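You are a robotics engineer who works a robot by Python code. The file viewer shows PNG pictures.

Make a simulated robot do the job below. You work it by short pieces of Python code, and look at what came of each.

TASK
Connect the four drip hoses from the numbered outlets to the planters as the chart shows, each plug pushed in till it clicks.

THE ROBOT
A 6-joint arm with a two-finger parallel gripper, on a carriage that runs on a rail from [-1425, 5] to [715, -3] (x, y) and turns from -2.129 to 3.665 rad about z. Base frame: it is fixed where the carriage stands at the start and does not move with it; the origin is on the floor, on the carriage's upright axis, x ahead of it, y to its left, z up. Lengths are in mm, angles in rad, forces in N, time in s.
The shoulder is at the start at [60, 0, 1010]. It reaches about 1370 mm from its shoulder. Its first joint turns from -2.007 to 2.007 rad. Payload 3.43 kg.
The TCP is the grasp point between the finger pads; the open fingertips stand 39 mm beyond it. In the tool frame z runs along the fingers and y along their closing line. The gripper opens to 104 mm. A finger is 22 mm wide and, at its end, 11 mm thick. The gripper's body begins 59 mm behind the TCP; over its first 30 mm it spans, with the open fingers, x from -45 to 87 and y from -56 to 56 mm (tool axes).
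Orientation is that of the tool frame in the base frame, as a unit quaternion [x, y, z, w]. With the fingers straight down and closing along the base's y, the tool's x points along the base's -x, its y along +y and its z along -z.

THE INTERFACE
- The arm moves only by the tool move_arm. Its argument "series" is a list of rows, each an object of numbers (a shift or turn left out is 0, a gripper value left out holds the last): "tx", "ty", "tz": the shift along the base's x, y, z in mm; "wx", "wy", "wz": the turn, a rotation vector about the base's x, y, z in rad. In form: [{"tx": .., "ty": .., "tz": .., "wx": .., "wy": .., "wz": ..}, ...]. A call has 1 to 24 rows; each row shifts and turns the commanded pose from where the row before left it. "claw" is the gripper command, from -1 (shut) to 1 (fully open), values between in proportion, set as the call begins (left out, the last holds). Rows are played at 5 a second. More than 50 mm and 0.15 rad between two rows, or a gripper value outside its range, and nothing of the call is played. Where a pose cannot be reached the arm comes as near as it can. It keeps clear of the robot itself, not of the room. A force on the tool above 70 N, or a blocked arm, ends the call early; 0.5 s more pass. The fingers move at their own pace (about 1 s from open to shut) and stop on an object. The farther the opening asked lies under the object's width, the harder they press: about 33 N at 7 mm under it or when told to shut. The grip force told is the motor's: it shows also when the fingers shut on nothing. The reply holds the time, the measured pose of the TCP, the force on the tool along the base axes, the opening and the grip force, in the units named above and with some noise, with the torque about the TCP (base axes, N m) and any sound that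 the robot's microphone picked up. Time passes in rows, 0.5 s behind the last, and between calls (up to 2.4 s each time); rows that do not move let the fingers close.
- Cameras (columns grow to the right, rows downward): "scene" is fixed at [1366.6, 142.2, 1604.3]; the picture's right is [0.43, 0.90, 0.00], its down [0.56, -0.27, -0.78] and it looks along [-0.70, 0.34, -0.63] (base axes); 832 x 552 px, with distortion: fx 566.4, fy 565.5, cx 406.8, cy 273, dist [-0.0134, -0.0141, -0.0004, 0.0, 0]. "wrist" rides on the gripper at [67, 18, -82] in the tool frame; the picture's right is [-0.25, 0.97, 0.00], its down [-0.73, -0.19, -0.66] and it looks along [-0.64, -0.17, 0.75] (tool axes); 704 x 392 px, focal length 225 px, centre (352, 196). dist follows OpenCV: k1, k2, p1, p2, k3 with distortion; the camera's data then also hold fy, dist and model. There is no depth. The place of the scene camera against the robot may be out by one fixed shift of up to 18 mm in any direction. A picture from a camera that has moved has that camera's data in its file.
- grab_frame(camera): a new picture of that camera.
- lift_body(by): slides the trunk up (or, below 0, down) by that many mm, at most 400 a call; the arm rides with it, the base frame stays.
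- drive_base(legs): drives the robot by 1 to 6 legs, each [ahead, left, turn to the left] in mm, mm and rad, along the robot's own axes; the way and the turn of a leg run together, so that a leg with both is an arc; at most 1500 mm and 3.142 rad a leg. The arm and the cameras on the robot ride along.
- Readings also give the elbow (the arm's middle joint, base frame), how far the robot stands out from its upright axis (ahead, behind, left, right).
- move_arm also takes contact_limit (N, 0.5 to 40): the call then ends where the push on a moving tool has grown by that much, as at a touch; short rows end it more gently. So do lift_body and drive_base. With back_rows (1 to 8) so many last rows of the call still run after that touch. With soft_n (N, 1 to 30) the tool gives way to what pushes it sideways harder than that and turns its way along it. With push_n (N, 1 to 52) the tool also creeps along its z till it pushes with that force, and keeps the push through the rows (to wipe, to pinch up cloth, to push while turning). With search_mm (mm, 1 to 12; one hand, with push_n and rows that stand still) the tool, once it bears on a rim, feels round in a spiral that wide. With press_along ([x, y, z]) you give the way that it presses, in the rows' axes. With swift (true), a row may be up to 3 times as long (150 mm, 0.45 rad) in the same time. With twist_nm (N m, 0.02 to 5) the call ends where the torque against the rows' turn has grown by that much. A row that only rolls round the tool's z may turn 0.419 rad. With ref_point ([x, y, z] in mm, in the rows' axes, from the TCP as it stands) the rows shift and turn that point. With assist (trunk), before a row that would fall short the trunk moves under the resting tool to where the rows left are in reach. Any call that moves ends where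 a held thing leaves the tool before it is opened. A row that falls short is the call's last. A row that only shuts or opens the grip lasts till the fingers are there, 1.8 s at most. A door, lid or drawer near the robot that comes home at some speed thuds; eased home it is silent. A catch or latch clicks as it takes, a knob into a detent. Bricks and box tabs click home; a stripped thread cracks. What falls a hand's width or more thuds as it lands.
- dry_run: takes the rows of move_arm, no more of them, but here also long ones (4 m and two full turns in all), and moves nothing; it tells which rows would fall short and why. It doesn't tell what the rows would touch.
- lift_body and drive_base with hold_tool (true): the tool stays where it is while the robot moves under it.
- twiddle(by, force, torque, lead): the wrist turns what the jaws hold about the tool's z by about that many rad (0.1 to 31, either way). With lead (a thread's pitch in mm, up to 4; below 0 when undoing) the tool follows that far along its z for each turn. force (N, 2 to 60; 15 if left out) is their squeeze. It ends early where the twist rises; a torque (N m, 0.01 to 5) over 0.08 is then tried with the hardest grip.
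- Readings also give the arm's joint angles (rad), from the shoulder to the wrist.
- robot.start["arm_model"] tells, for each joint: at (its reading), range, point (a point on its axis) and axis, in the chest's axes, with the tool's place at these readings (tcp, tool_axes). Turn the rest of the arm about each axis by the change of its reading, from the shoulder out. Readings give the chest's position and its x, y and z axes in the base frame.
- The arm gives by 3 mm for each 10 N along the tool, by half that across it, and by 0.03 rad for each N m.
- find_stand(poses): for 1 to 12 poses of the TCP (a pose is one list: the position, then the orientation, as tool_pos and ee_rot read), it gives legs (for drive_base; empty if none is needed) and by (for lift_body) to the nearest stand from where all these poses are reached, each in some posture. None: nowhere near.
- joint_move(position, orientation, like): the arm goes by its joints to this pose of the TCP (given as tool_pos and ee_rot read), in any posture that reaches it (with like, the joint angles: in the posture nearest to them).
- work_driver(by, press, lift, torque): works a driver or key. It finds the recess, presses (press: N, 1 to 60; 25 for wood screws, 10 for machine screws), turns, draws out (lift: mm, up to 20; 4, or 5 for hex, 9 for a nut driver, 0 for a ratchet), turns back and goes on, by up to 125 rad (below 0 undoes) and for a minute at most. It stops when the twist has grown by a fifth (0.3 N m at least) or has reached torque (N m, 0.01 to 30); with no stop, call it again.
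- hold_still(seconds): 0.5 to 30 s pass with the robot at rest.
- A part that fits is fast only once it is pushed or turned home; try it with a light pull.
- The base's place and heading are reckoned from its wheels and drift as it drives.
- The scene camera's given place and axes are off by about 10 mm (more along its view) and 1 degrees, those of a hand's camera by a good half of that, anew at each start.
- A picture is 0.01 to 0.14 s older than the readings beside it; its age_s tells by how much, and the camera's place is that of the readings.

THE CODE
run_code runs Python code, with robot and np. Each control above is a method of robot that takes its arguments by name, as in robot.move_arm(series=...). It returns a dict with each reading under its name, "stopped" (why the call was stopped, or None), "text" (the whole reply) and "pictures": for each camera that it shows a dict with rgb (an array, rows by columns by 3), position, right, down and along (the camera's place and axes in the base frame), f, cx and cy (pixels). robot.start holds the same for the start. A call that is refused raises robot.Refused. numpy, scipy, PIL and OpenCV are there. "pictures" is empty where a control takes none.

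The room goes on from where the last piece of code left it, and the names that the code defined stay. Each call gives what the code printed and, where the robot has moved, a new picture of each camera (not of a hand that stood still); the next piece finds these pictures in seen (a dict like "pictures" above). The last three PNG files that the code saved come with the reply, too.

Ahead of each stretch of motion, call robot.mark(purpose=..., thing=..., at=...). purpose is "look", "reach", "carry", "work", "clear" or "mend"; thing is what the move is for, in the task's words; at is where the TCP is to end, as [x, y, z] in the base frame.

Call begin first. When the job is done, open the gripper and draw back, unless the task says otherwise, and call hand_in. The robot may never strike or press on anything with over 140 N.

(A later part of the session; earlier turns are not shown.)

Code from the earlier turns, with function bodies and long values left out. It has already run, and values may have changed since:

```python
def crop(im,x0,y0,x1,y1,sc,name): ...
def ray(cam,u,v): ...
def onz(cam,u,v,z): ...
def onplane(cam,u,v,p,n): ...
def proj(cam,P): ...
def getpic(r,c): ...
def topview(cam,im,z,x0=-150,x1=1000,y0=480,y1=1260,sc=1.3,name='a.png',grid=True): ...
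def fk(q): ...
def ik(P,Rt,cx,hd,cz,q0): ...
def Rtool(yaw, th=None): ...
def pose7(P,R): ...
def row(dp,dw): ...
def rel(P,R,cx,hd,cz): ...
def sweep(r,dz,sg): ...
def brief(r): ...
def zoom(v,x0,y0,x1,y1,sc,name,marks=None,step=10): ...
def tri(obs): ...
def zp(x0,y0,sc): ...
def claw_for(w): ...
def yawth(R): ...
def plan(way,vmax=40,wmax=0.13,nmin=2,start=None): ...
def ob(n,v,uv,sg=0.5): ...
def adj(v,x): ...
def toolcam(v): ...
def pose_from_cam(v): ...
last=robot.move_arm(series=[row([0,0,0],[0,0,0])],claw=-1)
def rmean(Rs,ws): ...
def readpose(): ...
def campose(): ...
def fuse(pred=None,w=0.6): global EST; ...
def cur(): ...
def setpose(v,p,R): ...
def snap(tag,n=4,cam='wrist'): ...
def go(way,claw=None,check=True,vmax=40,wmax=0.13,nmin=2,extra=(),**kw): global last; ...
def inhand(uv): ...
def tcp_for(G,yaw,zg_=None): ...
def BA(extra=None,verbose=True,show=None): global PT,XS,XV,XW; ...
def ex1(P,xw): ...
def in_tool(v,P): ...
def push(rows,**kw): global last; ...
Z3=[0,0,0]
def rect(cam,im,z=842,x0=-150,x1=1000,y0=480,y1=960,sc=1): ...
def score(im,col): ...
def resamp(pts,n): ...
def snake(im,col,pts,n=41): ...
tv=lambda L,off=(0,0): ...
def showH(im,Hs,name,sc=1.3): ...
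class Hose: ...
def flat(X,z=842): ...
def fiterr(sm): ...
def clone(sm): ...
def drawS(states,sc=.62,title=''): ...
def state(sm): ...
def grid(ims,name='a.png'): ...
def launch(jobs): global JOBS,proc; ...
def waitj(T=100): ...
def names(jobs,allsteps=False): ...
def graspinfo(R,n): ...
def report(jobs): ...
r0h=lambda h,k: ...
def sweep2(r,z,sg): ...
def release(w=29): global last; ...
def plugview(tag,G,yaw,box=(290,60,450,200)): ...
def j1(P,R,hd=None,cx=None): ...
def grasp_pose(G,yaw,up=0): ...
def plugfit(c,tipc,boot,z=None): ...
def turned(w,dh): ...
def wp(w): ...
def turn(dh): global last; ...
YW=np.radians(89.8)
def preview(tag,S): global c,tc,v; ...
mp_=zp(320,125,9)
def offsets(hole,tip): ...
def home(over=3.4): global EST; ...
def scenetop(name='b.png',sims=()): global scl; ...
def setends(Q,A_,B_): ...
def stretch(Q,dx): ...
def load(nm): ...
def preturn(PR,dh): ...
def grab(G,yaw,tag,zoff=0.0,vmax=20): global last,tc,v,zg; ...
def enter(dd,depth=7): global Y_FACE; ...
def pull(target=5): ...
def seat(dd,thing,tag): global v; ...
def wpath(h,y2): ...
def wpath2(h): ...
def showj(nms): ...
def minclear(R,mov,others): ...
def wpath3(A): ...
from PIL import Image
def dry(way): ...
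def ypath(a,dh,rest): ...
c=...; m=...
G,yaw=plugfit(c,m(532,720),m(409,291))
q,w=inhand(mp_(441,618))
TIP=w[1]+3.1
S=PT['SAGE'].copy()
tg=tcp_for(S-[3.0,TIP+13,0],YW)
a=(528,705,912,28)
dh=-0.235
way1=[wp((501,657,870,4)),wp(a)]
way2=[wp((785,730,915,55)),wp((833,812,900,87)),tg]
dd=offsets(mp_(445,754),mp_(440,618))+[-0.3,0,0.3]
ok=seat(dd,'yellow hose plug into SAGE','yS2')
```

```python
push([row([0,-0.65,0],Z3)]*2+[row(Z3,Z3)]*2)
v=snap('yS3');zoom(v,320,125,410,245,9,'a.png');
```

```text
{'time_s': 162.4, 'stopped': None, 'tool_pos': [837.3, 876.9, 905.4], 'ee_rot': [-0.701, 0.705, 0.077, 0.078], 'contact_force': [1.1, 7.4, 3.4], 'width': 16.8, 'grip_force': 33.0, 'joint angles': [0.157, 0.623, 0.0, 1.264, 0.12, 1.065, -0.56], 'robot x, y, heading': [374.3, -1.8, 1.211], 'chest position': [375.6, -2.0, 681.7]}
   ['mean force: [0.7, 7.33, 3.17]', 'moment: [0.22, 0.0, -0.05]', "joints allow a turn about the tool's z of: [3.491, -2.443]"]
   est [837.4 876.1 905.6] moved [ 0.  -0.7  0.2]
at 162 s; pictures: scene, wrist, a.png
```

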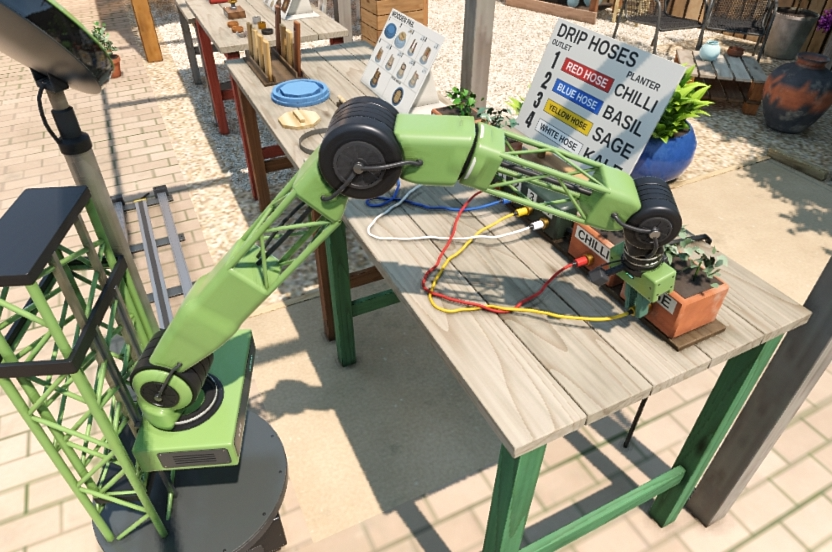

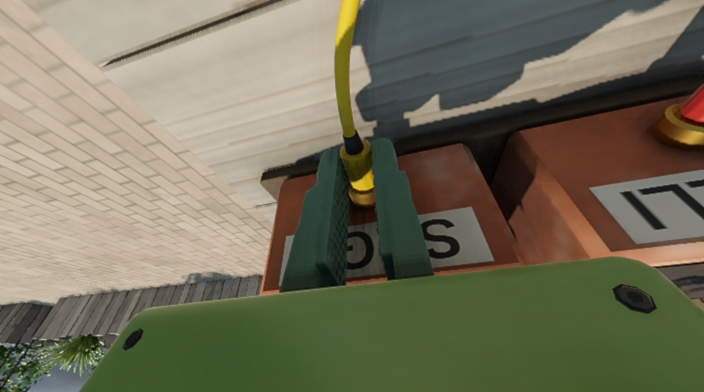

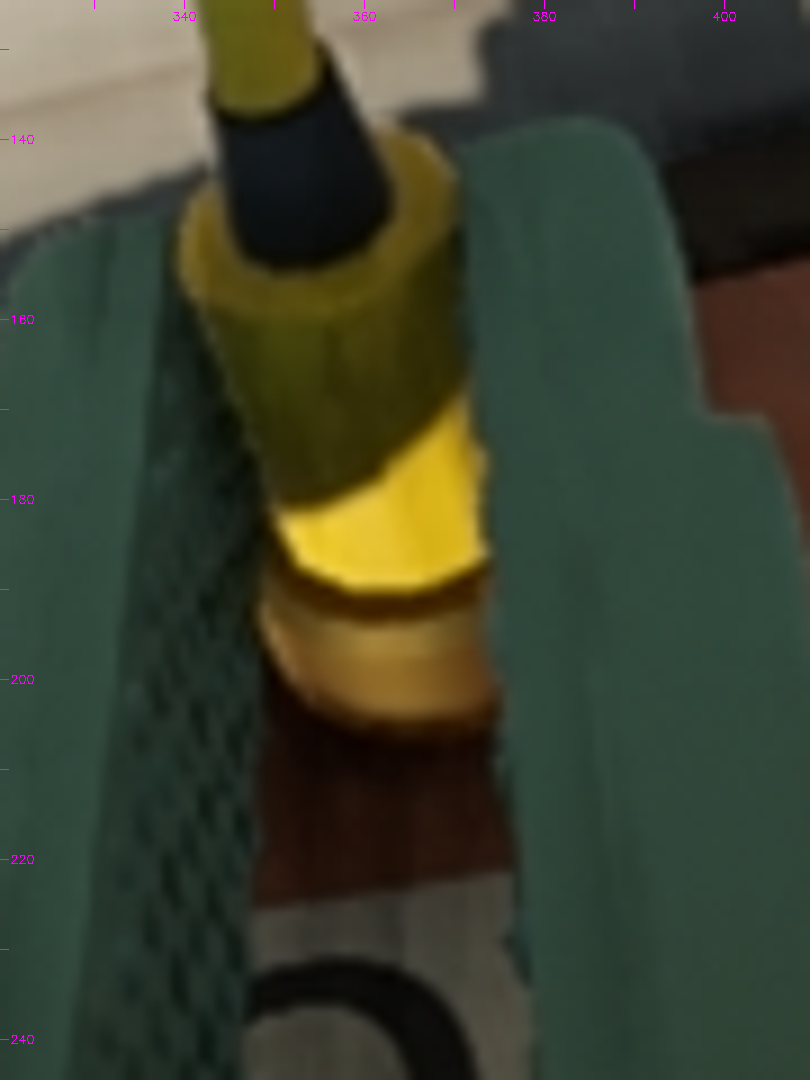

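```python
p,R=cur()
end=(np.array([615,490,1020.]),R)
way=[(p-R[:,2]*40,R),(np.array([780,770,1005.]),R),end]
print([j1(*x) for x in way]);rows=plan(way,44);t=robot.dry_run(series=rows)['text'];print(len(rows),t)
if 'every row' in t:
    robot.mark(purpose='clear',thing='yellow hose plug in SAGE',at=[float(x) for x in end[0]])
    release(30)
    go(way,claw=1,vmax=44)
    s=snap('fin',8,'scene')
    zoom(s,350,90,740,360,4,'a.png');scenetop()
```

```text
[0.161, 0.159, 0.149]
13 would fall short: row 12, 13 (row 12: the arm would meet the robot's body; short by 4.0 mm and 0.0 rad; the last pose is in reach with the trunk moved by 100.0 mm; with assist the robot looks for a place from which the rows are in reach)
at 162 s; pictures: scene, wrist
```

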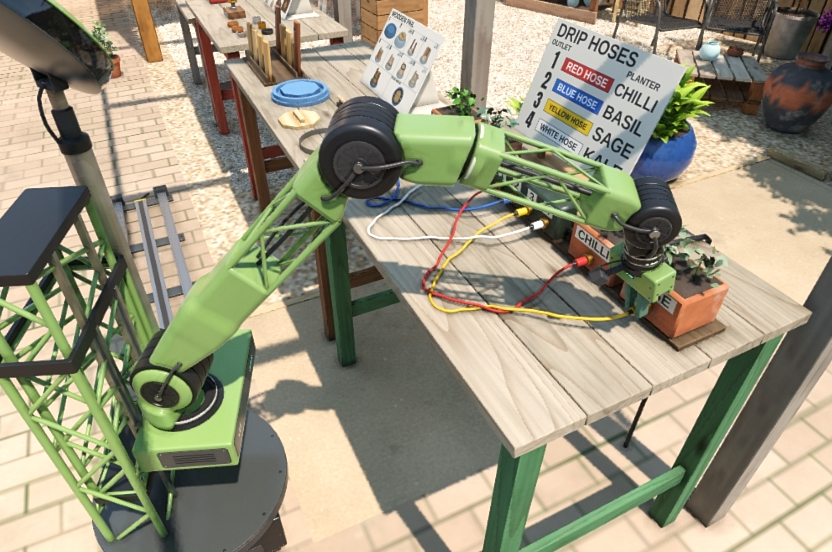

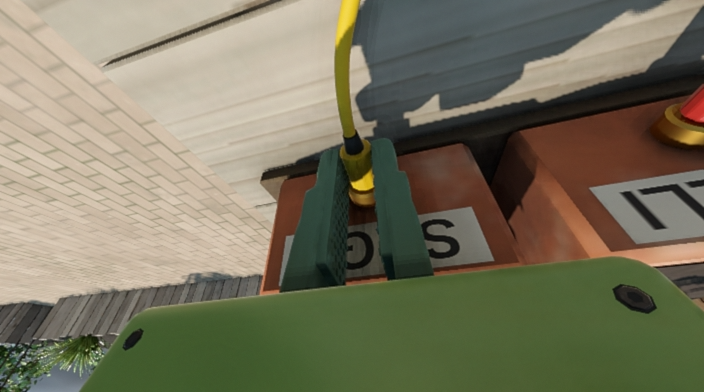

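```python
p,R=cur()
end=(np.array([785,775,1175.]),R)
way=[(p-R[:,2]*40,R),end]
print([j1(*x) for x in way]);rows=plan(way,44);t=robot.dry_run(series=rows)['text'];print(len(rows),t)
if 'every row' in t:
    robot.mark(purpose='clear',thing='yellow hose plug in SAGE',at=[float(x) for x in end[0]])
    release(30)
    go(way,claw=1,vmax=44)
    s=snap('fin',8,'scene')
    zoom(s,350,90,740,360,4,'a.png');scenetop()
```

```text
[0.161, 0.162]
8 every row is in reach
{'time_s': 163.4, 'stopped': None, 'tool_pos': [837.4, 876.9, 905.4], 'ee_rot': [-0.701, 0.705, 0.077, 0.078], 'contact_force': [-1.1, 0.4, 0.2], 'width': 29.5, 'grip_force': 0.1, 'joint angles': [0.155, 0.623, 0.0, 1.264, 0.122, 1.065, -0.56], 'robot x, y, heading': [374.3, -1.8, 1.211], 'chest position': [375.7, -2.1, 681.7]}
   ['mean force: [-0.48, 0.31, -0.11]', 'moment: [-0.01, 0.01, -0.01]', "joints allow a turn about the tool's z of: [3.491, -2.443]"]
{'time_s': 165.5, 'stopped': None, 'tool_pos': [783.7, 770.9, 1174.3], 'ee_rot': [-0.701, 0.705, 0.075, 0.071], 'contact_force': [-0.3, -0.1, -0.5], 'width': 103.8, 'grip_force': 0.0, 'joint angles': [0.164, 0.419, 0.0, 1.051, 0.106, 1.494, -0.518], 'robot x, y, heading': [374.3, -1.8, 1.211], 'chest position': [375.7, -2.1, 681.7]}
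   ['moment: [-0.03, 0.02, 0.0]', "joints allow a turn about the tool's z of: [3.491, -2.443]"]
   rows 8 est-target [-0.4 -1.8 -0.3] [-2.  2. -0.] mrad
at 165 s; pictures: scene, wrist, a.png, b.png
```

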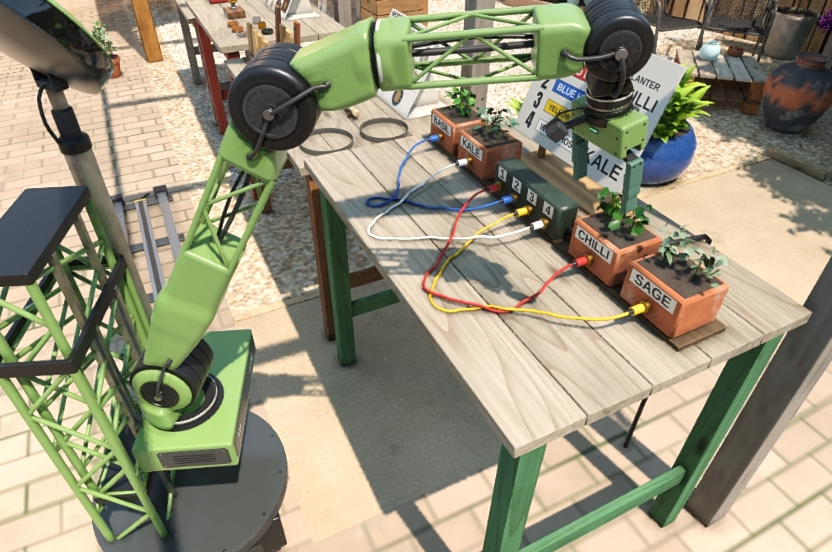

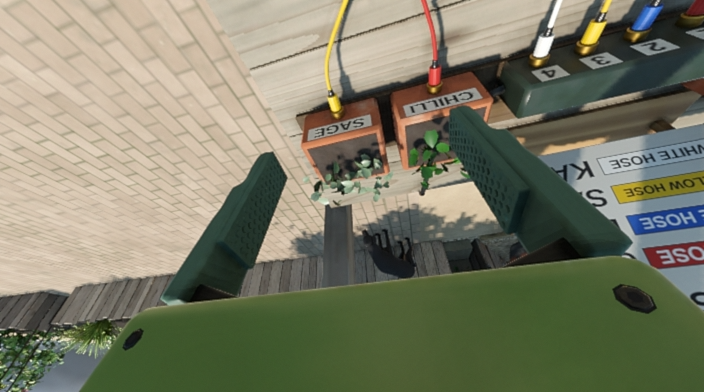

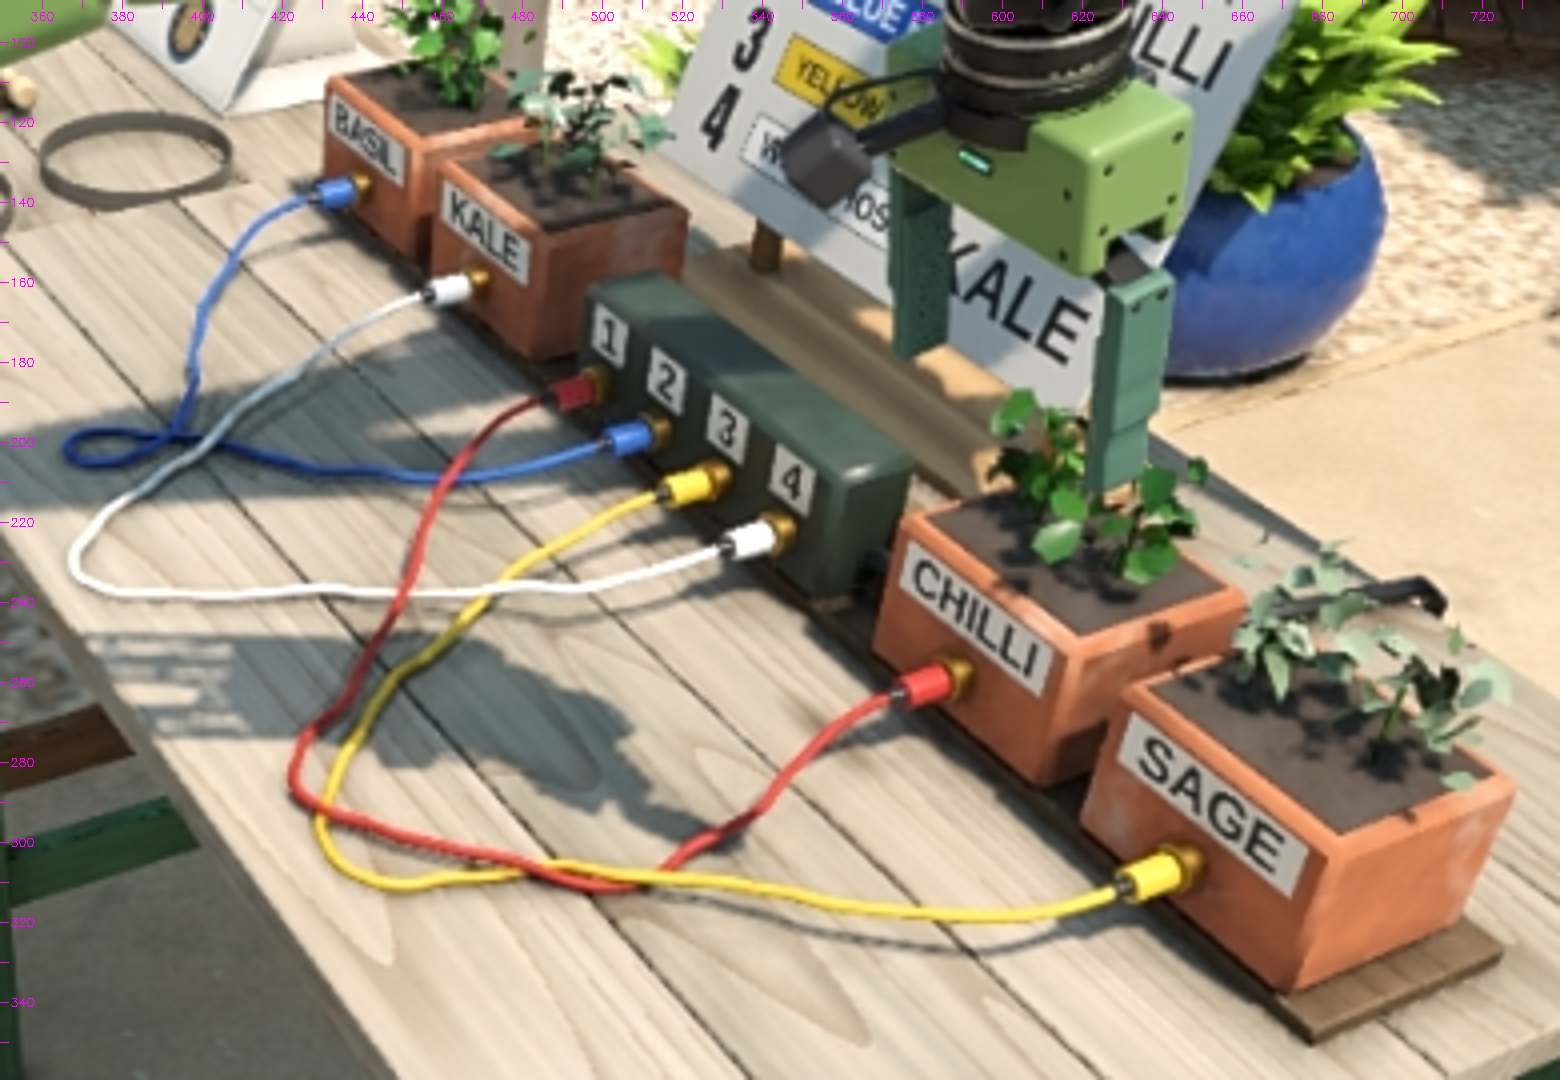

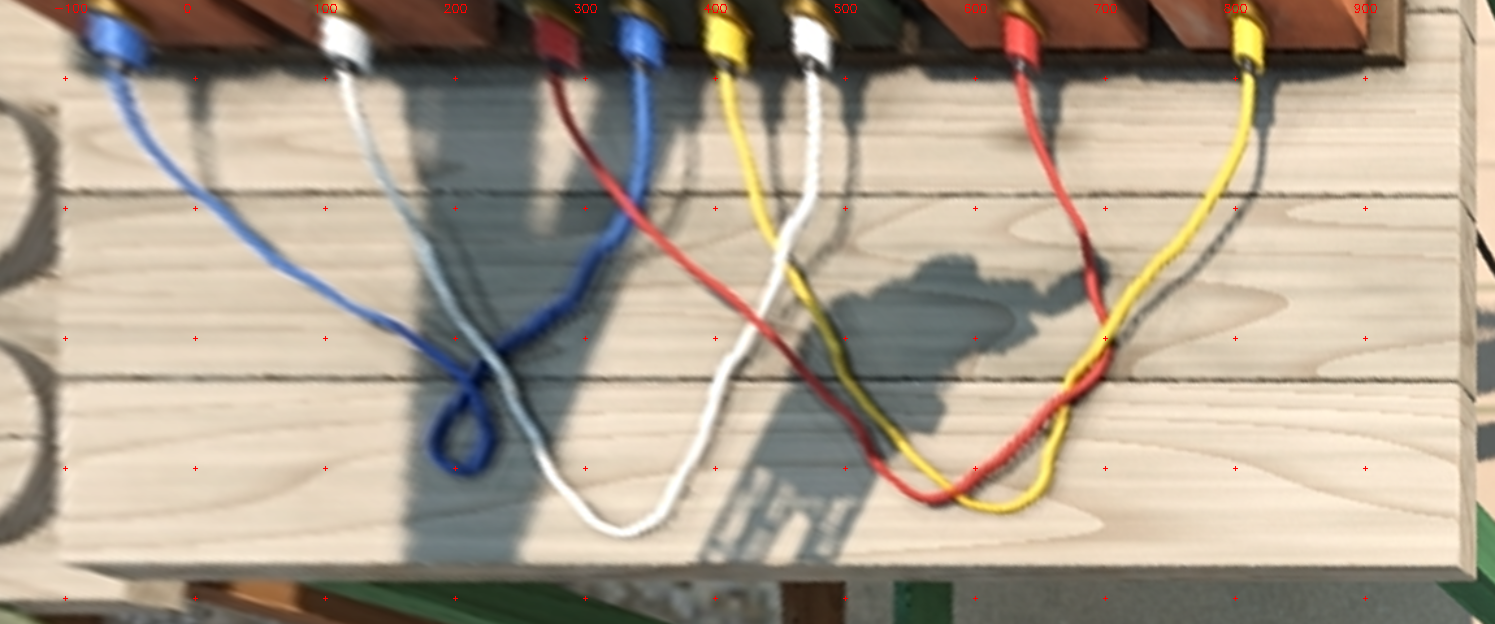

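```python
a0=np.array(robot.start['pictures']['scene']['rgb']).astype(np.uint8);a1=np.array(s['rgb']).astype(np.uint8)
o=np.vstack([a0[0:380,220:832],a1[0:380,220:832]])
Image.fromarray(o).resize((1224,1520),Image.LANCZOS).save('a.png')
```

```text
at 165 s; pictures: a.png
```

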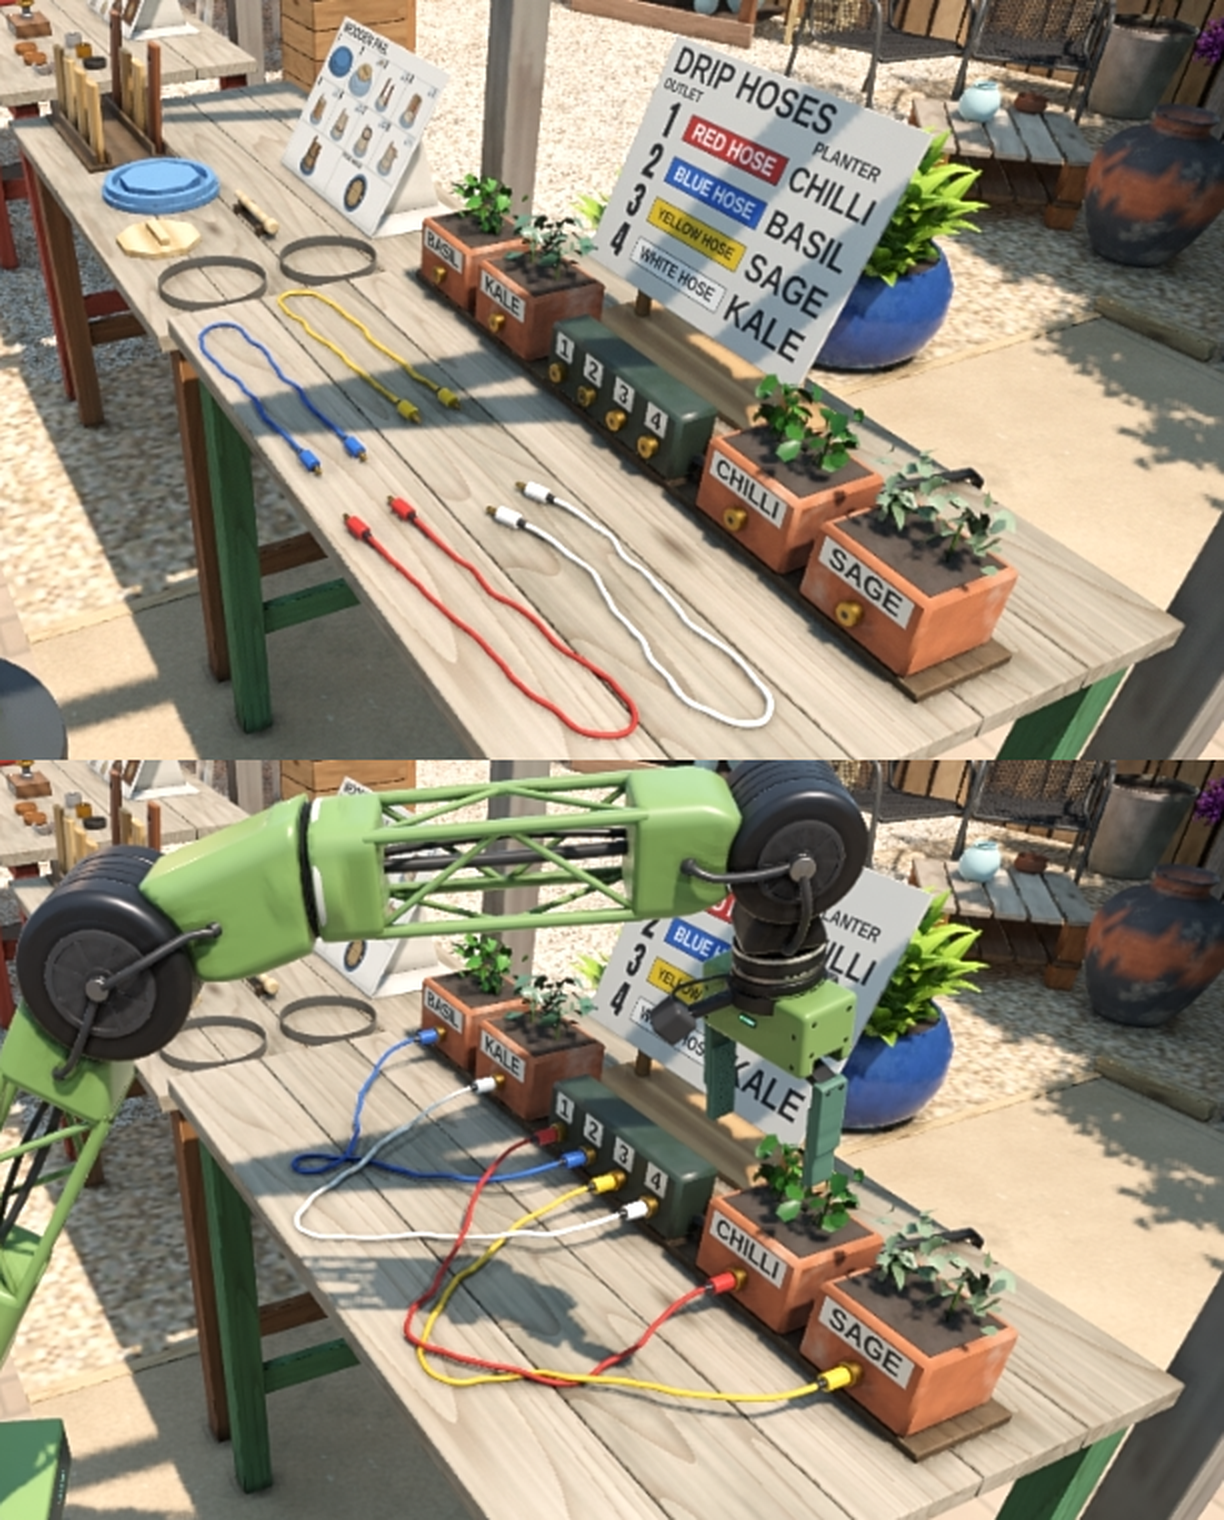

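Request:
hand_in()

```text
Handed in.
```

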